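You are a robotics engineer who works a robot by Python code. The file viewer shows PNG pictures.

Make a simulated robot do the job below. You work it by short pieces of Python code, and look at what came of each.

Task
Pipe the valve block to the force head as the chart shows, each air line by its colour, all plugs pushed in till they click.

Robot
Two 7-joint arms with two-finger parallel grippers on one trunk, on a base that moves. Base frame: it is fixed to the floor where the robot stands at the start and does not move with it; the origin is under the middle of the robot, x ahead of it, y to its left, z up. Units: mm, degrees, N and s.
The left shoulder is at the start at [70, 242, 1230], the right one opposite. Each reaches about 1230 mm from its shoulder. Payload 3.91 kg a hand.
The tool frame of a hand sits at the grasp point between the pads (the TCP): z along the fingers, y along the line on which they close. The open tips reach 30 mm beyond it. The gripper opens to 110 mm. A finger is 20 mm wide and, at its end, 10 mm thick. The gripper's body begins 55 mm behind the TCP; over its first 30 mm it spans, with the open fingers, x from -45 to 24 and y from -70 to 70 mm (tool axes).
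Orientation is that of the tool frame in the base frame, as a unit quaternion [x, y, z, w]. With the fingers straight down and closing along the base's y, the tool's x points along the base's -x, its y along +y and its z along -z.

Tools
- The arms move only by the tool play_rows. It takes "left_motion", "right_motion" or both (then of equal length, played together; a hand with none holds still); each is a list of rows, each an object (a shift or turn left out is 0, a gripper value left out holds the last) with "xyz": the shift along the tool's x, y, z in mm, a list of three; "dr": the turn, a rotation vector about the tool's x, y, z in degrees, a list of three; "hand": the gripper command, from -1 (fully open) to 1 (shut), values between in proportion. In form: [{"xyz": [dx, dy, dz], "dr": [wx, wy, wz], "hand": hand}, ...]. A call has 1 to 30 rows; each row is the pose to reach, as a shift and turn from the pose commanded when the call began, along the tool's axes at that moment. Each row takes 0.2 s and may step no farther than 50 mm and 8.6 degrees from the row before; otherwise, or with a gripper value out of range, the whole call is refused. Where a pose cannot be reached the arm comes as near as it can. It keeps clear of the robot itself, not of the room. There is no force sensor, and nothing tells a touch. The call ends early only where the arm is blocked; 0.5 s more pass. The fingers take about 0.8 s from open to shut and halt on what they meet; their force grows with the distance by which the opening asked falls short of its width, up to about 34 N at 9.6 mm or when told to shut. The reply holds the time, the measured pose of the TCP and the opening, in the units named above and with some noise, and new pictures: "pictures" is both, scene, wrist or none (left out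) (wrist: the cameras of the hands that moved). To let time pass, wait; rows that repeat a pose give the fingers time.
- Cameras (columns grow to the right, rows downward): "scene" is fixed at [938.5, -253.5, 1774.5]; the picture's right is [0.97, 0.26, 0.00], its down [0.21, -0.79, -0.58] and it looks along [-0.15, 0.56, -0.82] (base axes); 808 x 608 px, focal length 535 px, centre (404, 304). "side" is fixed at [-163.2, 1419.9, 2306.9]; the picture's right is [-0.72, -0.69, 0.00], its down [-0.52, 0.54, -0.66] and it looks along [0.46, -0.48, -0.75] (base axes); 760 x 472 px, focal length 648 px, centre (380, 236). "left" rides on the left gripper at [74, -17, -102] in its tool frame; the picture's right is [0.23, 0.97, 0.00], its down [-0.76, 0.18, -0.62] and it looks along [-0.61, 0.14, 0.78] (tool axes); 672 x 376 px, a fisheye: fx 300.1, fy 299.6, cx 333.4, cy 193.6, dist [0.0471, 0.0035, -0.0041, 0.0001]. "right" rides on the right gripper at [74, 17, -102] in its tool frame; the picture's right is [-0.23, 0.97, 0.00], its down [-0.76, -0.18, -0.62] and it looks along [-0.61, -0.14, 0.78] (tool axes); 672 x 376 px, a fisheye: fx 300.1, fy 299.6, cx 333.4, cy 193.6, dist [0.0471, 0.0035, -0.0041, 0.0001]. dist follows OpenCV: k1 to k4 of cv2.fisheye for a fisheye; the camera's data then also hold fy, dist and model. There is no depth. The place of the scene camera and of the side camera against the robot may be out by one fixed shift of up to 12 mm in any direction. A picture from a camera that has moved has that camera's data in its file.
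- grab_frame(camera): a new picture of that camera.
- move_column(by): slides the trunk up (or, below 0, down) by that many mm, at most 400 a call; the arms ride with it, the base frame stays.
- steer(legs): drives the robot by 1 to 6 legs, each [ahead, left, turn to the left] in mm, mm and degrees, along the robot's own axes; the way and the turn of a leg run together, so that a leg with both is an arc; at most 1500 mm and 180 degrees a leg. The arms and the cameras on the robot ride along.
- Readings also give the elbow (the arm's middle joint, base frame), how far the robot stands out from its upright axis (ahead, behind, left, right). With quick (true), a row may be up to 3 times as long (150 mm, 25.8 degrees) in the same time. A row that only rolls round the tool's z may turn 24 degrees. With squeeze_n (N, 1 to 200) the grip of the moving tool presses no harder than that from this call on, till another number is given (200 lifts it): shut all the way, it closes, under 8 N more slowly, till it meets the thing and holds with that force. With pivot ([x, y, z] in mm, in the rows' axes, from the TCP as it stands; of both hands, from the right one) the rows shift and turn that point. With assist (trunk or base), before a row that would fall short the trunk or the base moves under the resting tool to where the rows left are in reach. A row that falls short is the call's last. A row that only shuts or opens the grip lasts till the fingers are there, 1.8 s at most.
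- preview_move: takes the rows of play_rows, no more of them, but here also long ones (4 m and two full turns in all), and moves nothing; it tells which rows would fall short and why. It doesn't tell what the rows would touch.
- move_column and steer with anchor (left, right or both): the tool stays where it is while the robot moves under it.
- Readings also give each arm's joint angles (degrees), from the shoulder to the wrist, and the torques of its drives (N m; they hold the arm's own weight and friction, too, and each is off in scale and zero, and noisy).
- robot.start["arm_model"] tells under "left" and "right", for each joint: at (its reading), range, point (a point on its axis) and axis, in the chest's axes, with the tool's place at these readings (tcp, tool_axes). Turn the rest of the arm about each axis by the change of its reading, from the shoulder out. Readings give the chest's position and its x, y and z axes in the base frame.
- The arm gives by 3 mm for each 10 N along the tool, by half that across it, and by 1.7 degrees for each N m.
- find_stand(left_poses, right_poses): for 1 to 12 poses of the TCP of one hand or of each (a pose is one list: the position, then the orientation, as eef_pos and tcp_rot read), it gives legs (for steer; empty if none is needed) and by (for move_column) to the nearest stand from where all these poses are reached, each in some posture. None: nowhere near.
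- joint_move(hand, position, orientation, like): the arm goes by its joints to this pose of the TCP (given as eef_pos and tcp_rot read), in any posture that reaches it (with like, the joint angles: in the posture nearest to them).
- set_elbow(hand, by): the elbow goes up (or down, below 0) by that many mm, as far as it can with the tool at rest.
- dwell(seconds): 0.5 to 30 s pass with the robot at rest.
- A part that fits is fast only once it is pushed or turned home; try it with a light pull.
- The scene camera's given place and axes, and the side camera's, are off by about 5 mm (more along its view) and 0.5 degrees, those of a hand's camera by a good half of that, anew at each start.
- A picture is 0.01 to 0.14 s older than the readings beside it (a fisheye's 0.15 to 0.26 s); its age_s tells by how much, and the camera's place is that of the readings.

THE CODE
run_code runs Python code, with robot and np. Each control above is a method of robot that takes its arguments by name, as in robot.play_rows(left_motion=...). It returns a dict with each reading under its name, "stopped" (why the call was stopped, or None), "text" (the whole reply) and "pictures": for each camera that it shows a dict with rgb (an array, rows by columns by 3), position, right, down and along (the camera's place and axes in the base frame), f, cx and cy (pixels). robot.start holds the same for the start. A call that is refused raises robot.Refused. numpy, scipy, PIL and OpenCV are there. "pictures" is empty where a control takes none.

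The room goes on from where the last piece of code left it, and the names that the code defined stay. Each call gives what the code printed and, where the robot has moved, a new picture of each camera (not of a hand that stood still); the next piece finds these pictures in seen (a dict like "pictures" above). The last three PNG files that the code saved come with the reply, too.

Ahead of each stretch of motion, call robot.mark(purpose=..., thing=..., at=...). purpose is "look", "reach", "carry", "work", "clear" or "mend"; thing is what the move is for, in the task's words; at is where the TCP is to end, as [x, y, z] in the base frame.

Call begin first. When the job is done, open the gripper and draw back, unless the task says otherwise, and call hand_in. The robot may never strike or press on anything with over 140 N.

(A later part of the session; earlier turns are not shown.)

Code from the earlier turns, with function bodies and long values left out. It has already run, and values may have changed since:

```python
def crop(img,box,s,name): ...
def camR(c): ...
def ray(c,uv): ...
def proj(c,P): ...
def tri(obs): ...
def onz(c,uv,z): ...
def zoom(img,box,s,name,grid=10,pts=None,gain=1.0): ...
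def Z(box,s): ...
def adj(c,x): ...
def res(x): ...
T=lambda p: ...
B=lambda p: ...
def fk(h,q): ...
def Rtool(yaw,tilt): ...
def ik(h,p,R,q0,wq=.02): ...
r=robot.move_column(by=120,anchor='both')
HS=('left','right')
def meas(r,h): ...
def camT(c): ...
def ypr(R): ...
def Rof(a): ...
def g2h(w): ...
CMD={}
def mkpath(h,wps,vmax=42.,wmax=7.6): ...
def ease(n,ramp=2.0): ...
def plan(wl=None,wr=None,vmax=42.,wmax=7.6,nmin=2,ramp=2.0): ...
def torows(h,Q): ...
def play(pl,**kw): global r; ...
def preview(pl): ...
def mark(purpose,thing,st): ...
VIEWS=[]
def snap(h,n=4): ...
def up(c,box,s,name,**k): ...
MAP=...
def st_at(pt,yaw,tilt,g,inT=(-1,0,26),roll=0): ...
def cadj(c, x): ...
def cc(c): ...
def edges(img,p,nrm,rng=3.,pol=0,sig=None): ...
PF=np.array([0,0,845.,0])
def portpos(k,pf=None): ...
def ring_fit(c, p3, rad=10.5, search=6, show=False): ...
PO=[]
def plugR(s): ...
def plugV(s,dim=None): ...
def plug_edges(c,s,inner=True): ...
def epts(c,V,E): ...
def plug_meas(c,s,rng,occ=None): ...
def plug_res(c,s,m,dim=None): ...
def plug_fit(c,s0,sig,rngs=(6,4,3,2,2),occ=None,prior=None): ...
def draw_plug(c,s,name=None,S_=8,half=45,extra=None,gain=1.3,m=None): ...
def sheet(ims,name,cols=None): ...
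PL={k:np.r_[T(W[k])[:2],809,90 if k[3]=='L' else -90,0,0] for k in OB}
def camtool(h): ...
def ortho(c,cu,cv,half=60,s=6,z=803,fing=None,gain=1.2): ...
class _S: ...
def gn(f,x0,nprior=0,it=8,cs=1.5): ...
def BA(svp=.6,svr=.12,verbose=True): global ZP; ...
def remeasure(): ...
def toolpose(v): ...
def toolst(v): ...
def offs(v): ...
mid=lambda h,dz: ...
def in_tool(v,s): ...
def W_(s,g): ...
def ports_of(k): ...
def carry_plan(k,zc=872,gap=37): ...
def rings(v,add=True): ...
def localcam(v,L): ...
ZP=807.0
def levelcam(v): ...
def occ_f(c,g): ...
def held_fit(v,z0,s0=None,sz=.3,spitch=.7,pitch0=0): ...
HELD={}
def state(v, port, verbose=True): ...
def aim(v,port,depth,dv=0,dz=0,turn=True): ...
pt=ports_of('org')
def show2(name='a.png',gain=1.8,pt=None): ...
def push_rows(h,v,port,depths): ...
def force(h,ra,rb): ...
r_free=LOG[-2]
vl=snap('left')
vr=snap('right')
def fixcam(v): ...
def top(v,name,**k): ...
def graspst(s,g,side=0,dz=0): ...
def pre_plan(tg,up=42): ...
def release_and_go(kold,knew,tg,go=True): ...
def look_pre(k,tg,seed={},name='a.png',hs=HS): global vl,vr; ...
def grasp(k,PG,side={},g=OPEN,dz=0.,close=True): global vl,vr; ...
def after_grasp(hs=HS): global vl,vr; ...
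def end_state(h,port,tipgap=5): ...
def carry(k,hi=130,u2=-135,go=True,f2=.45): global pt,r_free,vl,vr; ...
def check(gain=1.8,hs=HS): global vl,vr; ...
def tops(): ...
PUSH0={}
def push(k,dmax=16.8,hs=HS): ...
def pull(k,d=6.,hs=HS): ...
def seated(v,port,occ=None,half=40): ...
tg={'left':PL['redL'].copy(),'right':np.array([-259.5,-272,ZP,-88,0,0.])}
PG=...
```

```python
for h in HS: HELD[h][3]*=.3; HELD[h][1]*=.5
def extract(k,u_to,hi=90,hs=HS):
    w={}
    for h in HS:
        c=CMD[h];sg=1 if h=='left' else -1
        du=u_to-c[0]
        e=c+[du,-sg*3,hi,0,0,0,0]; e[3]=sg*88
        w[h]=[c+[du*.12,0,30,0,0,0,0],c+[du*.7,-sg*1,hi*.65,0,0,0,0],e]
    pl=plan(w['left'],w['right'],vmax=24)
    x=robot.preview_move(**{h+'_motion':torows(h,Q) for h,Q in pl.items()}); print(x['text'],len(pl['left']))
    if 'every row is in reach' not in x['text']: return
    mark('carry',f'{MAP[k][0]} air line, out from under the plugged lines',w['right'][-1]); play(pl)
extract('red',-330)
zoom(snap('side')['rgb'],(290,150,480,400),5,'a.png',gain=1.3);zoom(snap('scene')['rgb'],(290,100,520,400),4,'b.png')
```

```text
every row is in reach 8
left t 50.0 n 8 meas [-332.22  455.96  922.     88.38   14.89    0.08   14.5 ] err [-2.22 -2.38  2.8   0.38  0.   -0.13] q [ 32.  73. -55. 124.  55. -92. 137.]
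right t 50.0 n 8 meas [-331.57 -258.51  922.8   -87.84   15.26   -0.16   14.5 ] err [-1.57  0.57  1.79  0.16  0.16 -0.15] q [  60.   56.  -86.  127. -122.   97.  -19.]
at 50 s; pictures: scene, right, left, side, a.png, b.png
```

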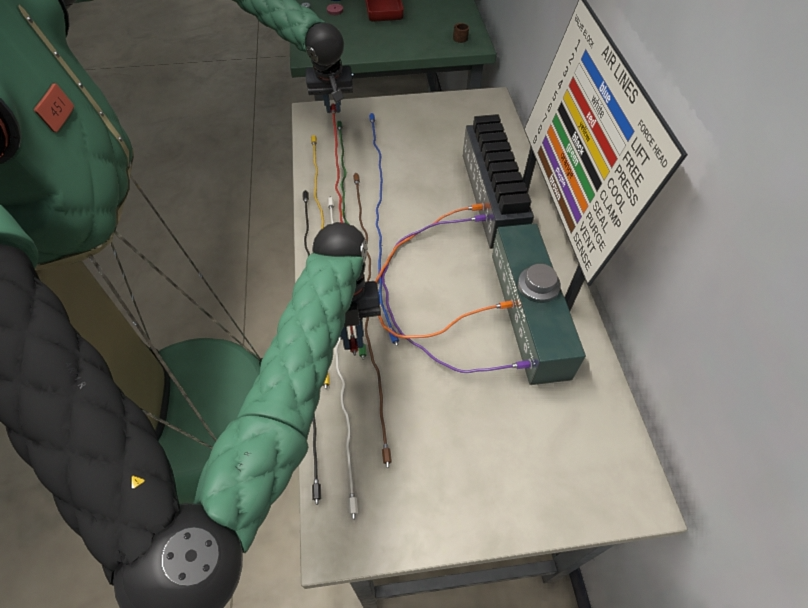

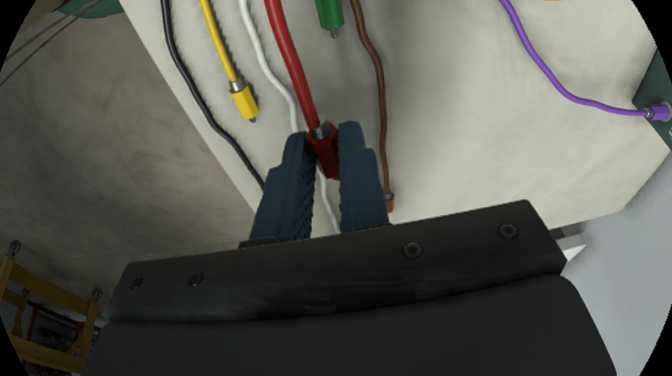

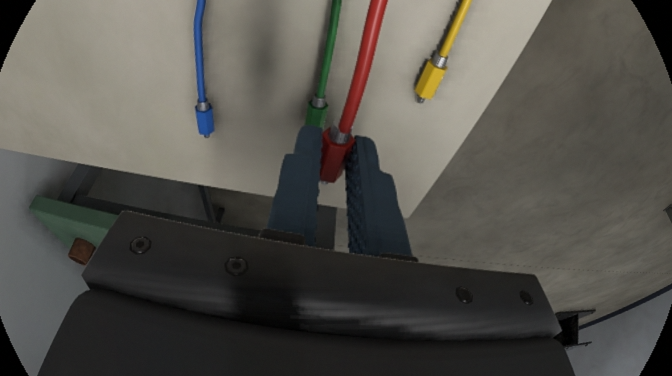

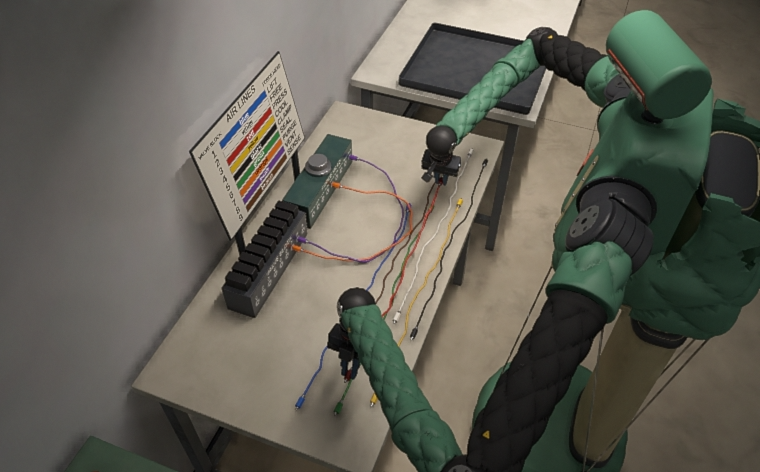

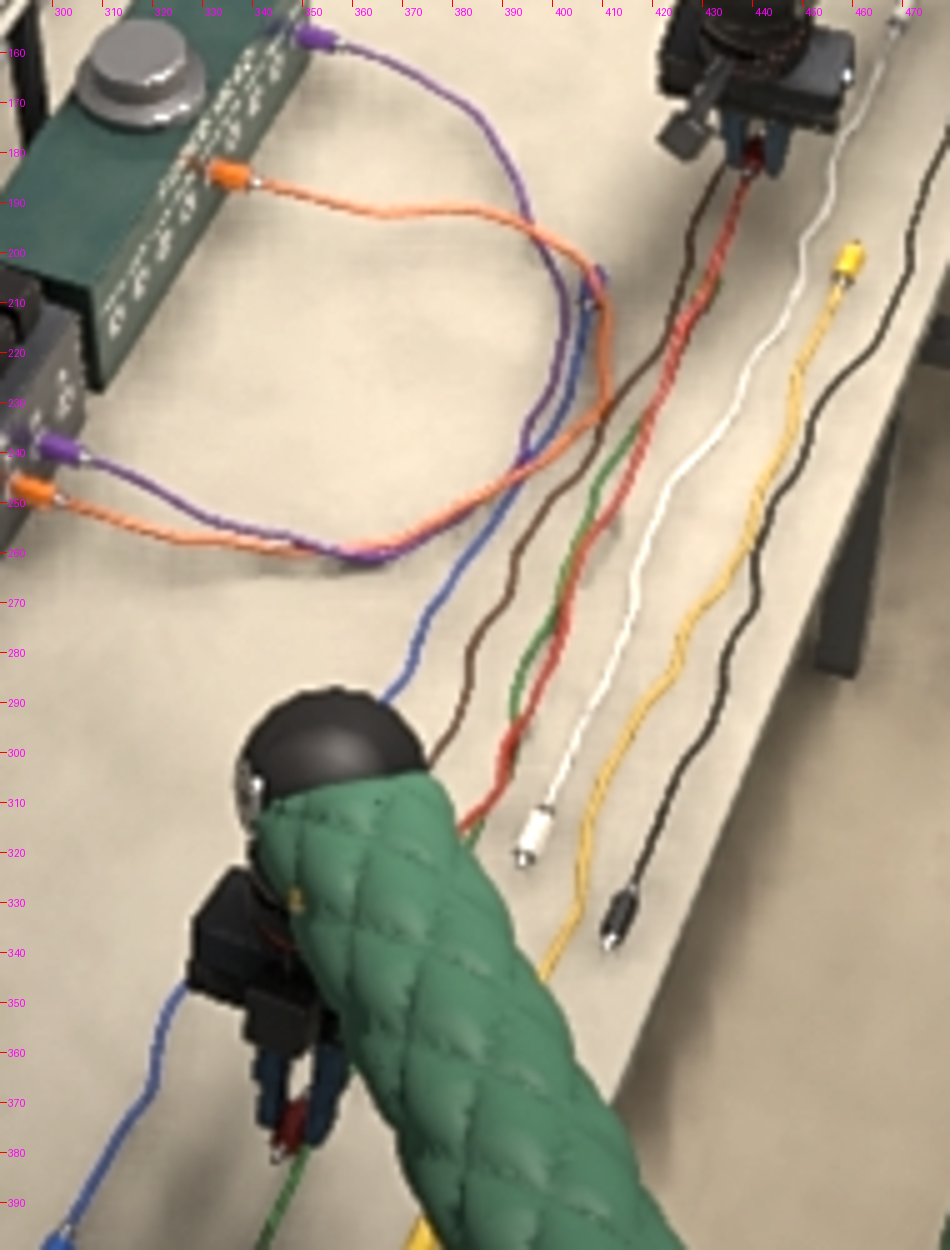

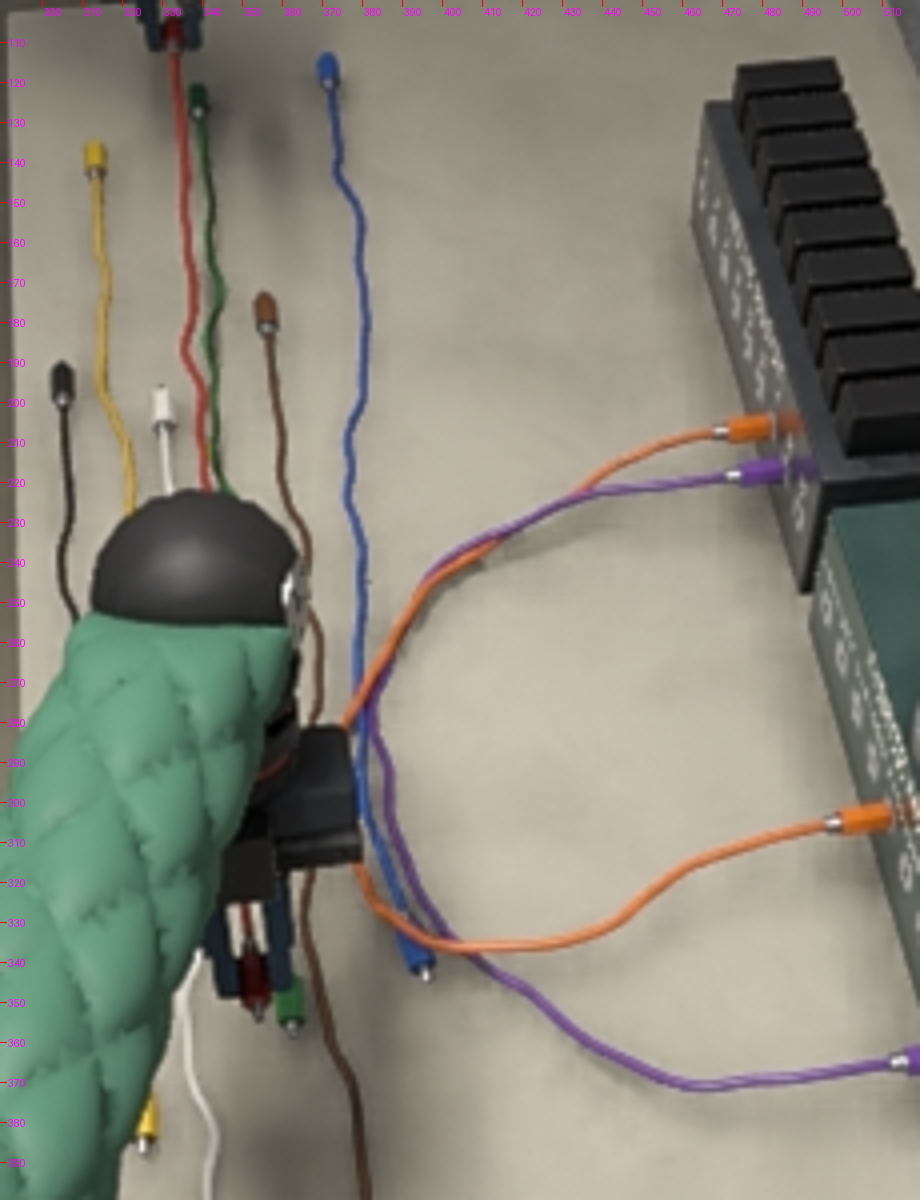

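```python
OFFP={'left':np.array([-1.,.5,2.8,0.05,.25,0]),'right':np.array([-2.8,-2.,.9,-.25,-.1,0])}
def carry(k,hi=135,go=True,u2=-115):
    global vl,vr,r_free,pt
    pt=ports_of(k); w={}; E={h:end_state(h,pt[h]) for h in HS}
    mid0=(CMD['left'][1]+CMD['right'][1])/2; mid1=(E['left'][1]+E['right'][1])/2
    h0=(CMD['left'][1]-CMD['right'][1])/2; h1=(E['left'][1]-E['right'][1])/2
    for h in HS:
        c=CMD[h]; e=E[h]; sg=1 if h=='left' else -1; L=[]
        if c[2]<860: L.append(c+[3,-sg*3,60,-sg*1,0,0,0])
        w1=e.copy(); w1[0]=max(c[0]+60,-235); w1[2]=831+hi; w1[1]=mid0+(mid1-mid0)*.4+sg*(h0-22); w1[3]=sg*74
        w2=e.copy(); w2[0]=u2; w2[2]=831+hi; w2[1]=mid0+(mid1-mid0)*.85+sg*(h0+(h1-h0)*.55); w2[3]=sg*38
        w3=e+[-24,sg*3,28,sg*4,0,0,0]
        w[h]=L+[w1,w2,w3,e]
    pl=plan(w['left'],w['right'],vmax=40,wmax=7.4,ramp=2.5)
    x=robot.preview_move(**{h+'_motion':torows(h,Q) for h,Q in pl.items()}); print(x['text'],len(pl['left']))
    print('span',np.array([np.linalg.norm(a[:3]-b[:3]) for a,b in zip(pl['left'],pl['right'])]).round())
    if 'every row is in reach' not in x['text'] or not go: return pl
    mark('carry',f'{MAP[k][0]} air line to port {MAP[k][1]} and {MAP[k][3]}',E['right'])
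    play(pl); r_free=r; check()
carry('red');tops()
```

```text
every row is in reach 16
span [716. 710. 696. 674. 642. 604. 563. 522. 482. 440. 396. 352. 313. 290. 286. 286.]
left t 53.6 n 16 meas [-33.69 252.1  870.7    0.15  14.53   0.03  14.5 ] err [-1.2  -0.32  3.47  0.32  0.05  0.03] q [ 53.  43. -68.  92.  52. -76.  47.]
right t 53.6 n 16 meas [-32.17 -33.64 869.2    0.65  15.48   0.01  14.5 ] err [-1.98 -0.37  1.06 -0.01  0.18  0.01] q [  71.   27.  -94.   88. -122.   70. -113.]
left v3 rings 5 res 0.03 tip [-6.06 -0.72  0.49] gap 16.06 yaw,pitch [ 0.17 -0.32]
    home gap if centred 15.53 slip [-0.57  0.21  0.04 -0.37  0.34  0.84] force [0. 0. 0.]
right h1 rings 8 res 0.05 tip [-5.28  0.53  0.49] gap 15.28 yaw,pitch [0.14 0.13]
    home gap if centred 14.74 slip [ 0.09 -0.04 -0.03 -0.38 -0.36  2.06] force [0. 0. 0.]
at 54 s; pictures: scene, right, left, side, a.png, b.png
```

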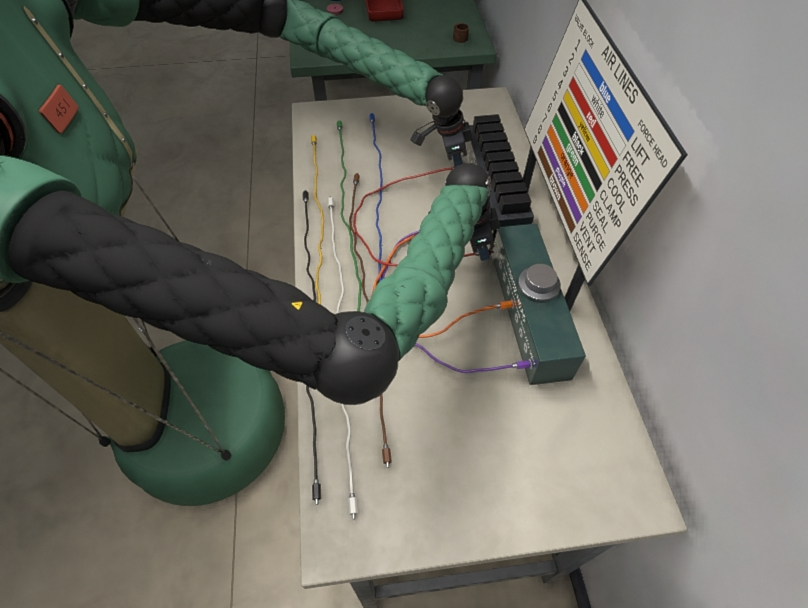

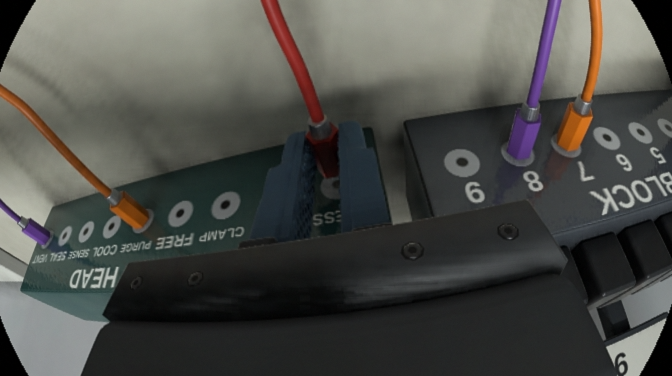

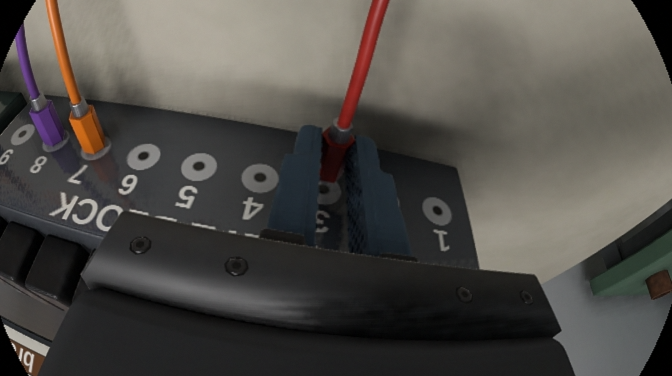

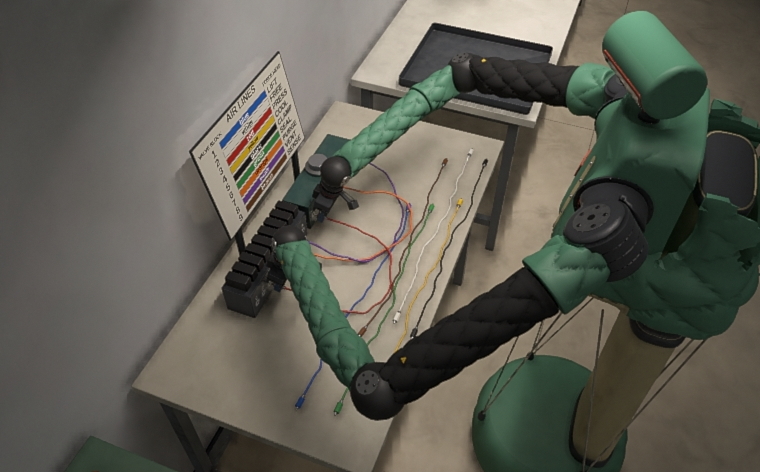

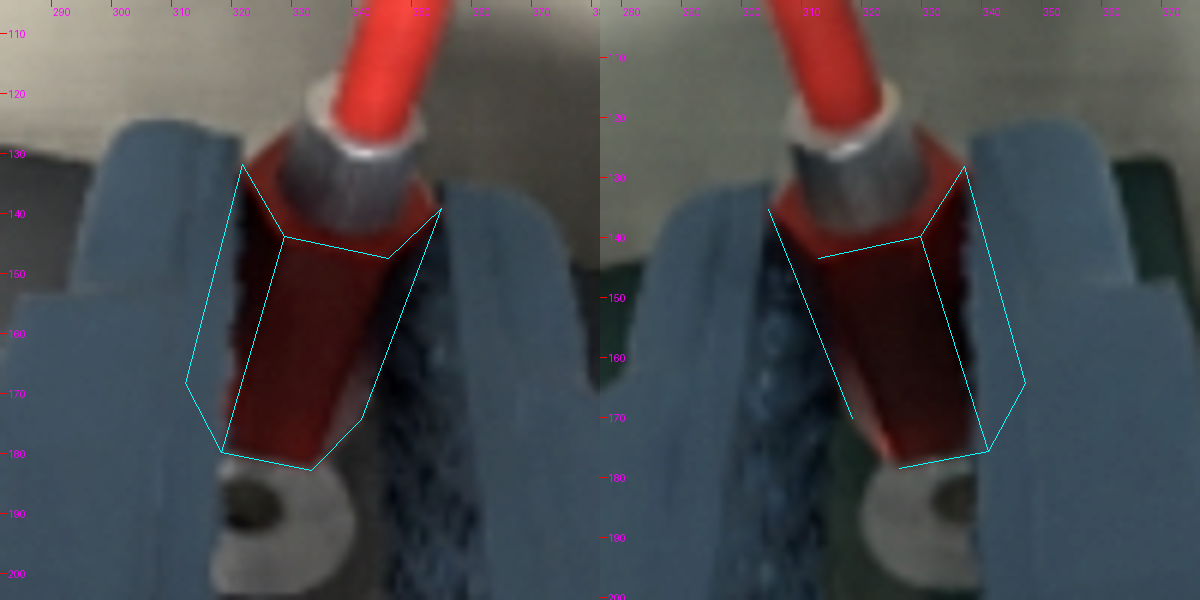

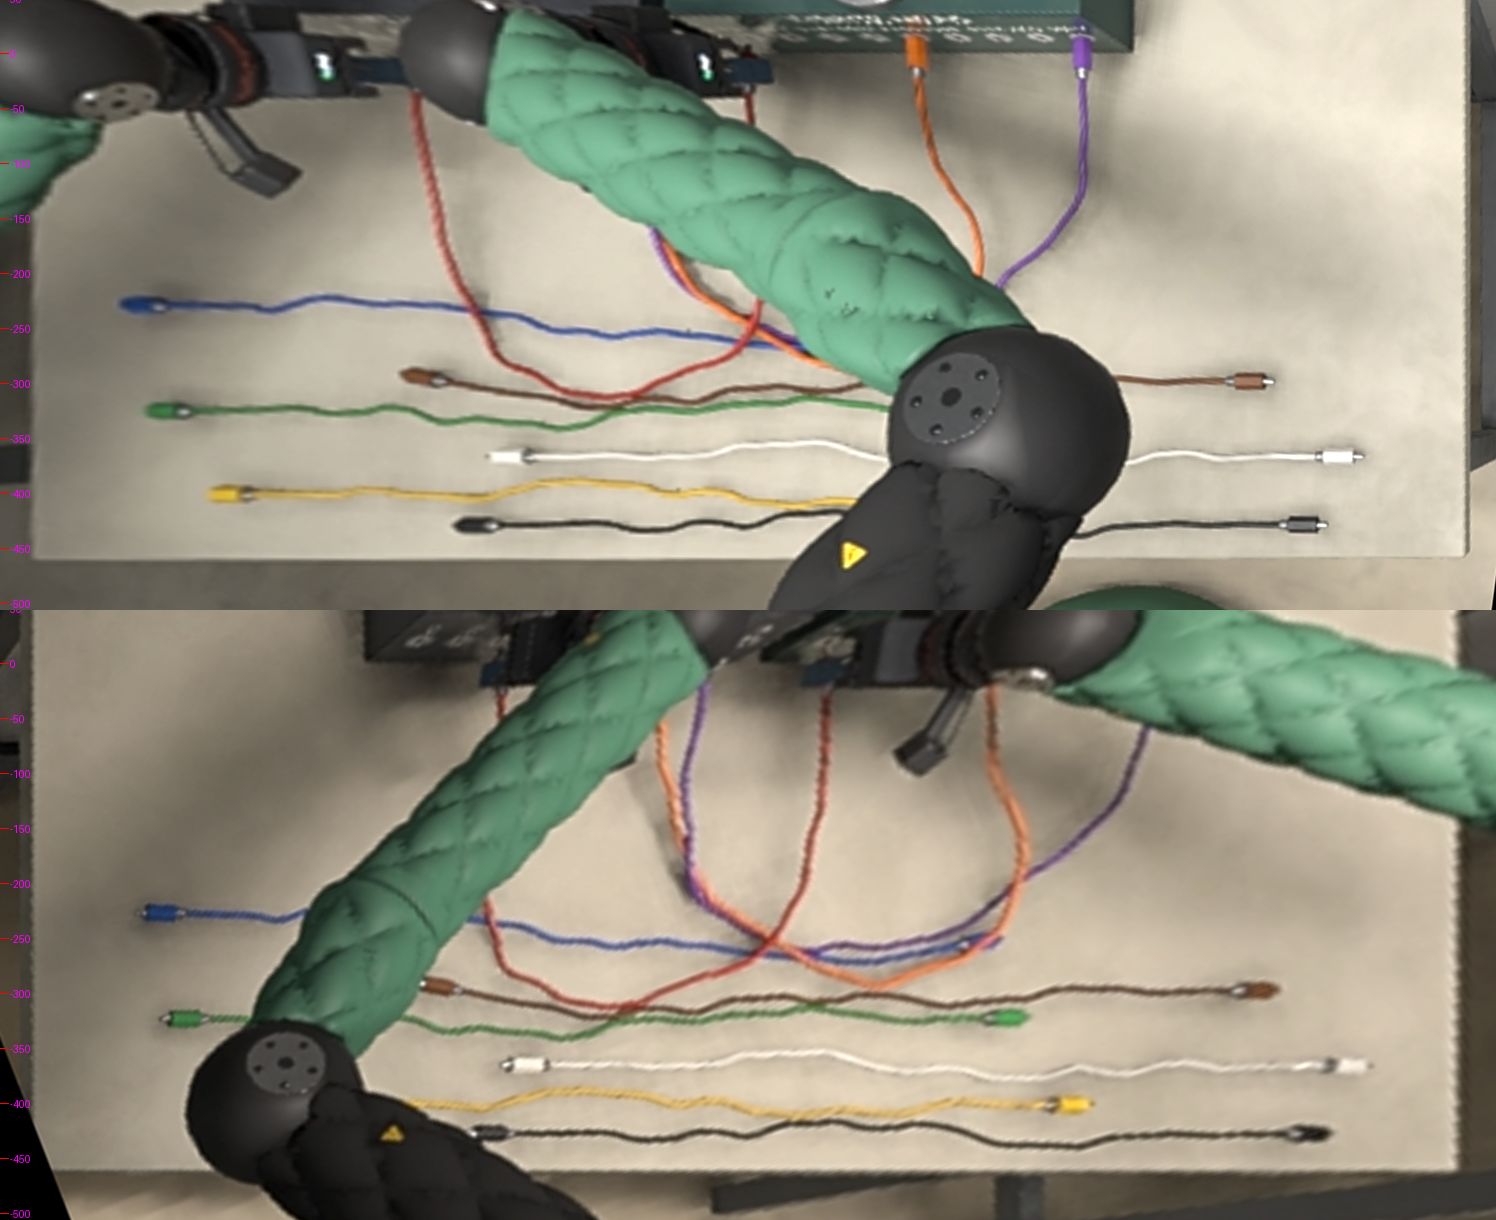

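```python
sheet([seated(vr,'v8'),seated(vr,'v7'),seated(vr,'h5'),seated(vl,'v8'),seated(vl,'v7'),seated(vr,'h9')],'b.png',3)
push('red')
```

```text
v8 gap 2.78 off [-0.23 -0.11] [0.37 1.65 7.06] score 21.4 0.12
v7 gap 2.43 off [-0.28 -0.18] [-0.02  1.49  3.21] score 26.7 0.18
h5 gap 1.48 off [-0.06  0.2 ] [ 1.01  0.87 -0.11] score 28.5 0.33
v8 gap 2.29 off [ 0.34 -0.5 ] [-0.46  1.91 -3.06] score 24.6 0.28
v7 gap 2.45 off [ 0.29 -0.17] [ 0.55  1.45 -4.21] score 21.6 0.25
h9 gap 1.47 off [ 0.05 -0.11] [0.33 0.26 0.17] score 34.5 0.14
left v3 rings 5 res 0.03 tip [-6.06 -0.72  0.49] gap 16.06 yaw,pitch [ 0.17 -0.32]
right h1 rings 8 res 0.05 tip [-5.28  0.53  0.49] gap 15.28 yaw,pitch [0.14 0.13]
left t 55.3 n 7 meas [-18.8  252.78 871.3   -0.1   14.17   0.02  14.5 ] err [-9.04 -0.46  4.73  0.24 -1.04  0.02] q [ 54.  41. -67.  89.  53. -76.  44.]
right t 55.3 n 7 meas [-18.4  -34.34 869.5    0.75  14.17  -0.09  14.5 ] err [-10.34  -0.62   1.78   0.24  -1.41  -0.09] q [  71.   25.  -94.   84. -120.   70. -116.]
left v3 rings 4 res 0.16 tip [ 8.77 -0.14  0.48] gap 1.23 yaw,pitch [-0.12 -0.71]
    home gap if centred 0.7 slip [ 0.12  0.02 -0.02 -0.   -0.07 -0.08] force [32.03  1.66 -5.27]
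right h1 rings 8 res 0.06 tip [ 9.62  0.03 -0.23] gap 0.38 yaw,pitch [ 0.21 -0.92]
    home gap if centred 0.63 slip [-0.08 -0.18  0.02 -0.28 -0.05 -0.09] force [17.93  1.84  2.8 ]
at 55 s; pictures: scene, right, left, side, b.png, a.png
```

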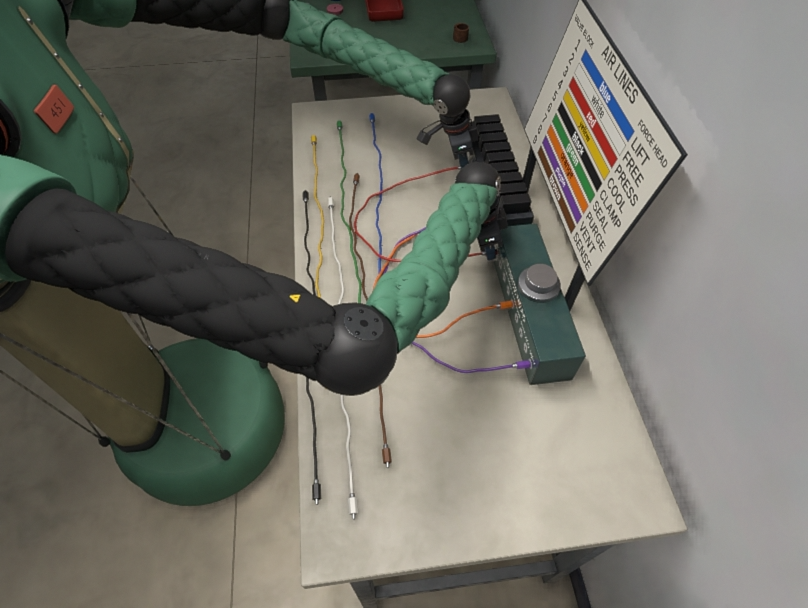

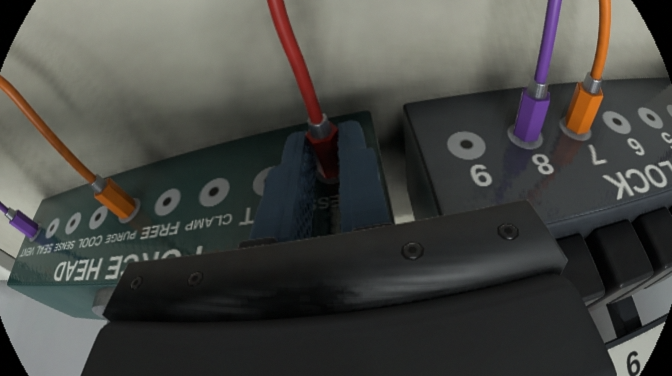

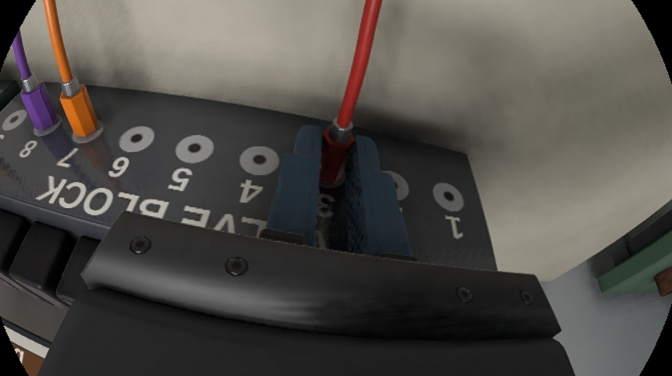

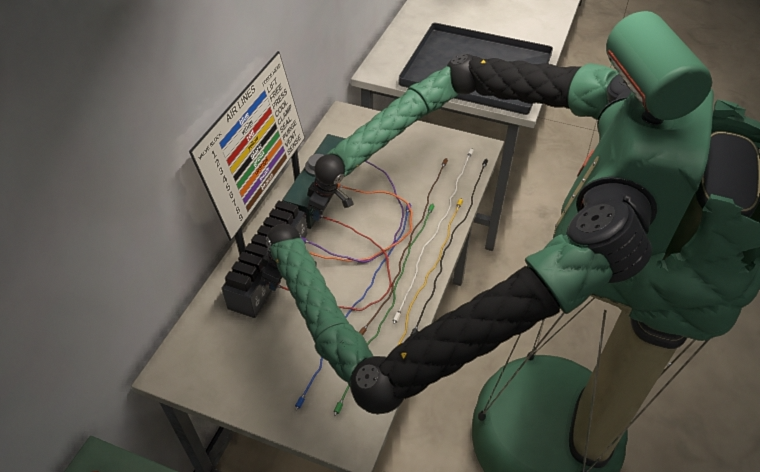

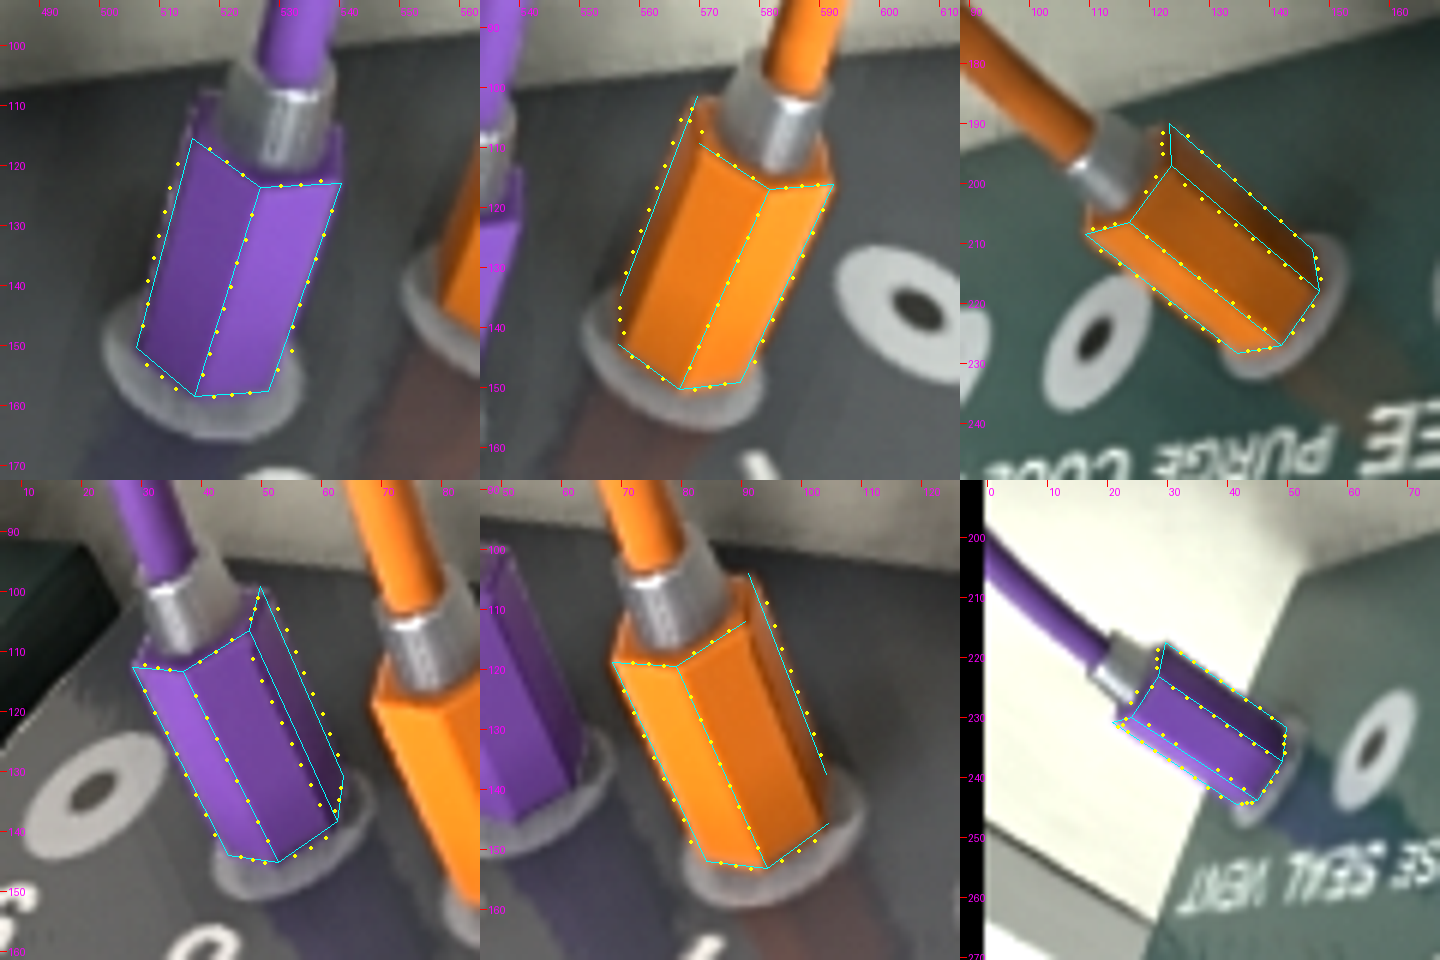

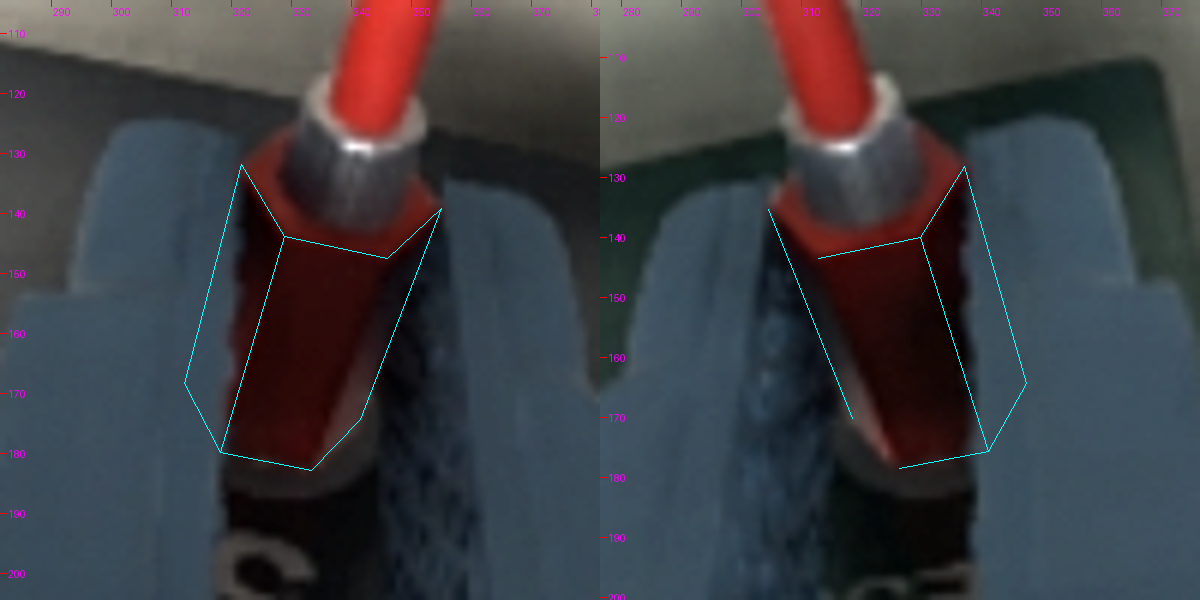

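```python
LC={}
def lc(v):
    if v['id'] not in LC: LC[v['id']]=localcam(v,rings(v))[0]
    return LC[v['id']]
def seated_mv(port,vs,sig=np.array([5,3,3,3,3,20.]),half=32):
    cs=[lc(v) for v in vs]; pr=np.r_[portpos(port)+[-14,0,0],PF[3],0,0]; s=pr.copy()
    for rg in(3,2,2,1.5,1.5):
        ms=[plug_meas(c,s,rg) for c in cs]
        s=gn(lambda x:np.concatenate([(x-pr)/sig]+[plug_res(c,x,m)/.4 for c,m in zip(cs,ms)]),s,nprior=6,cs=1.).x
    d=s[:3]-portpos(port); f=d+13*plugR(s)[:,0]
    print(port,'front face centre',f,'angles',s[3:],'res',[round(float(np.median(np.abs(plug_res(c,s,m)))),2) for c,m in zip(cs,ms)])
    return [draw_plug(c,s,m=m,S_=6,half=half,gain=1.4) for c,m in zip(cs,ms)]
for v in VIEWS[12:]:
    if v['hand'] in HS: print(v['id'],v['hand'],v['cmd'][:4])
```

```text
12 left [-41.6  109.16 867.61   0.07]
13 right [ -40.78 -177.34  870.22    0.07]
14 left [-32.43 107.96 868.18  -0.51]
15 right [ -26.55 -177.3   869.37    0.65]
16 left [-17.02 108.88 867.58  -0.56]
17 right [ -11.2  -177.41  868.64    0.66]
18 left [-13.02 108.88 867.58  -0.56]
19 right [  -7.2  -177.41  868.64    0.66]
20 left [-22.32 108.88 867.58  -0.56]
21 right [ -15.8  -177.41  868.64    0.66]
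22 left [-24.52 108.88 867.58  -0.56]
23 right [ -18.   -177.41  868.64    0.66]
26 left [-190.21  284.72  871.91   87.42]
27 right [-224.86 -436.69  873.61  -86.  ]
28 left [-188.44  285.44  828.83   87.2 ]
29 right [-220.71 -435.2   830.91  -83.84]
30 left [-33.16  72.37 865.91  -0.21]
31 right [ -30.67 -320.83  867.63    0.23]
34 left [-10.55  72.45 866.04  -0.14]
35 right [  -7.26 -321.96  868.07    0.24]
36 left [-22.35  72.45 866.04  -0.14]
37 right [ -19.06 -321.96  868.07    0.24]
40 left [-23.95  72.45 866.04  -0.14]
41 left [-260.1   463.33  871.31   90.44]
42 right [-256.83 -260.28  873.31  -88.  ]
45 left [-259.37  461.35  829.2    89.97]
46 right [-256.78 -262.08  831.01  -84.  ]
49 left [-32.49 252.43 867.23  -0.18]
50 right [-30.19 -33.27 868.14   0.66]
53 left [ -9.77 253.24 866.57  -0.35]
54 right [ -8.06 -33.72 867.72   0.51]
at 55 s; pictures: none, as the robot has not moved
```

```python
V_=lambda *a:[VIEWS[i] for i in a]
ims=seated_mv('v7',V_(49,50,53,54))+seated_mv('v8',V_(49,50,53,54))+seated_mv('h5',V_(31,35,50,54))+seated_mv('h9',V_(50,54))
sheet(ims,'a.png',4)
for i in(49,50,53,54): print([p[1] for p in PO if p[0]==i])
```

```text
v7 front face centre [-1.62  0.11 -0.32] angles [ 0.07  2.39 -0.58] res [0.18, 0.35, 0.42, 0.37]
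v8 front face centre [-1.57 -0.33 -0.4 ] angles [-0.67  2.96  1.89] res [0.54, 0.16, 0.33, 0.14]
h5 front face centre [-0.79 -0.4   0.02] angles [2.86 1.45 1.19] res [0.18, 0.19, 0.32, 0.33]
h9 front face centre [-0.95 -0.47 -0.31] angles [2.17 0.46 0.31] res [0.16, 0.24]
['v1', 'v4', 'v5', 'v6', 'v9']
['v5', 'v6', 'v9', 'h3', 'h4', 'h6', 'h7', 'h8']
['v1', 'v4', 'v5', 'v6']
['v5', 'v6', 'v9', 'h3', 'h4', 'h6', 'h7', 'h8']
at 55 s; pictures: a.png
```

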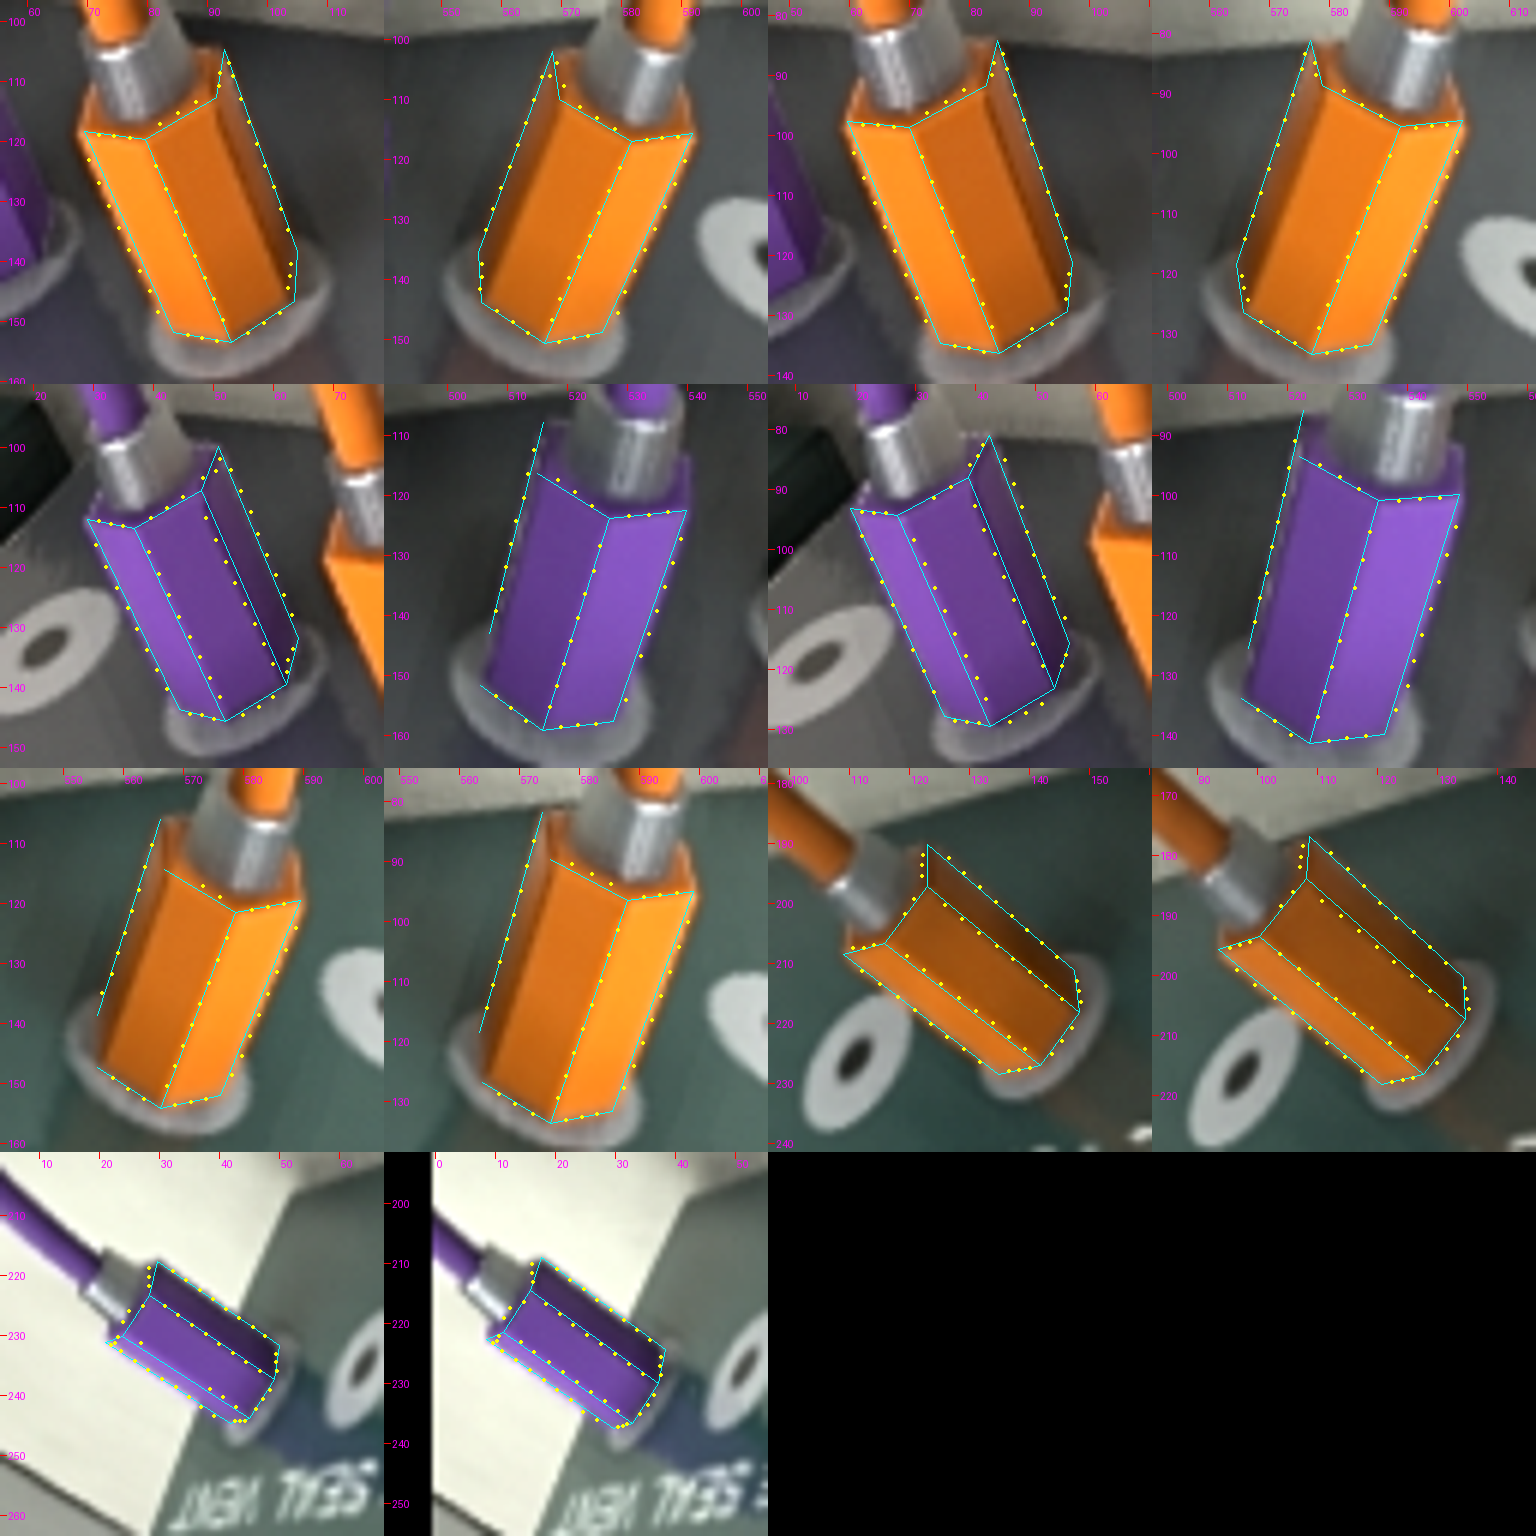

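```python
mark('work','press the red plugs home',CMD['right'])
play({h:np.array([CMD[h]+[3.,0,0,0,.4,0,0]]) for h in HS}); check()
```

```text
left t 56.0 n 1 meas [-16.13 252.44 870.5   -0.07  14.12  -0.21  14.6 ] err [-9.37 -0.8   3.93  0.27 -1.49 -0.21] q [ 54.  41. -67.  88.  53. -76.  44.]
right t 56.0 n 1 meas [-16.16 -35.48 870.1    0.53  14.4   -0.11  14.6 ] err [-11.1   -1.76   2.38   0.01  -1.59  -0.11] q [  71.   25.  -94.   84. -120.   70. -116.]
left v3 rings 4 res 0.15 tip [11.3   0.   -0.13] gap -1.3 yaw,pitch [ 0.01 -0.64]
    home gap if centred -1.16 slip [-1.94  0.21 -0.03 -0.02 -0.01  0.83] force [31.53  1.65 -3.19]
right h1 rings 8 res 0.03 tip [ 9.9   0.02 -0.12] gap 0.1 yaw,pitch [ 0.19 -0.89]
    home gap if centred 0.23 slip [-0.26 -0.24  0.01 -0.2  -0.16  1.63] force [30.22  2.16  0.08]
at 56 s; pictures: scene, left, side, a.png
```

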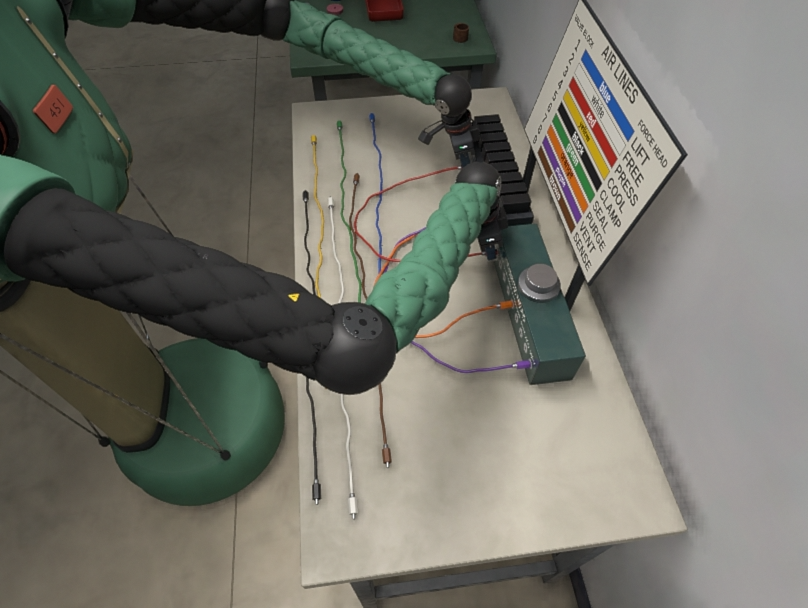

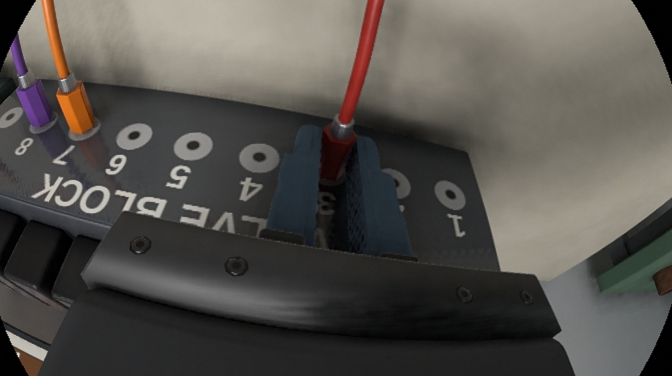

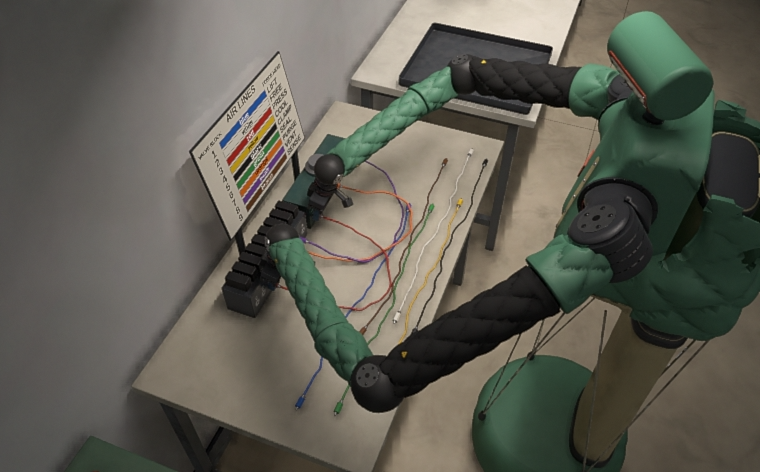

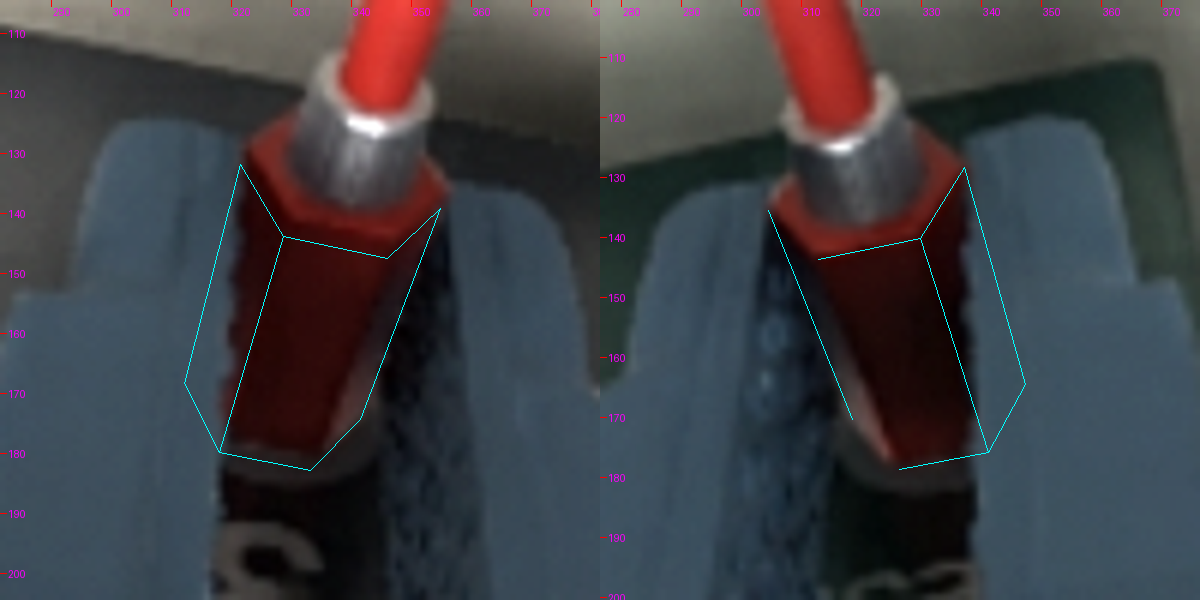

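```python
HELD['left'][0]-=1.94; PUSH0['left'][0]+=1.94
pull('red',d=4.3)
```

```text
left t 56.8 n 2 meas [-16.65 252.76 870.1   -0.05  15.47  -0.01  14.5 ] err [ 3.68 -0.48  3.53  0.29  0.67 -0.01] q [ 53.  42. -67.  91.  52. -76.  46.]
right t 56.8 n 2 meas [-19.12 -35.56 869.2    0.65  15.6   -0.01  14.5 ] err [ 1.44 -1.84  1.48  0.14  0.42 -0.01] q [  71.   26.  -94.   86. -122.   70. -114.]
left v3 rings 4 res 0.06 tip [10.4  -0.05  0.1 ] gap -0.4 yaw,pitch [0.15 0.8 ]
    home gap if centred -0.51 slip [-1.    0.12 -0.03 -0.58 -0.22  2.05] force [-11.15   0.9   -2.11]
right h1 rings 8 res 0.03 tip [10.15 -0.1   0.05] gap -0.15 yaw,pitch [0.1  0.51]
    home gap if centred -0.21 slip [-0.72 -0.09 -0.   -0.2  -0.18  1.3 ] force [-11.8   -2.05   2.81]
at 57 s; pictures: scene, side, a.png
```

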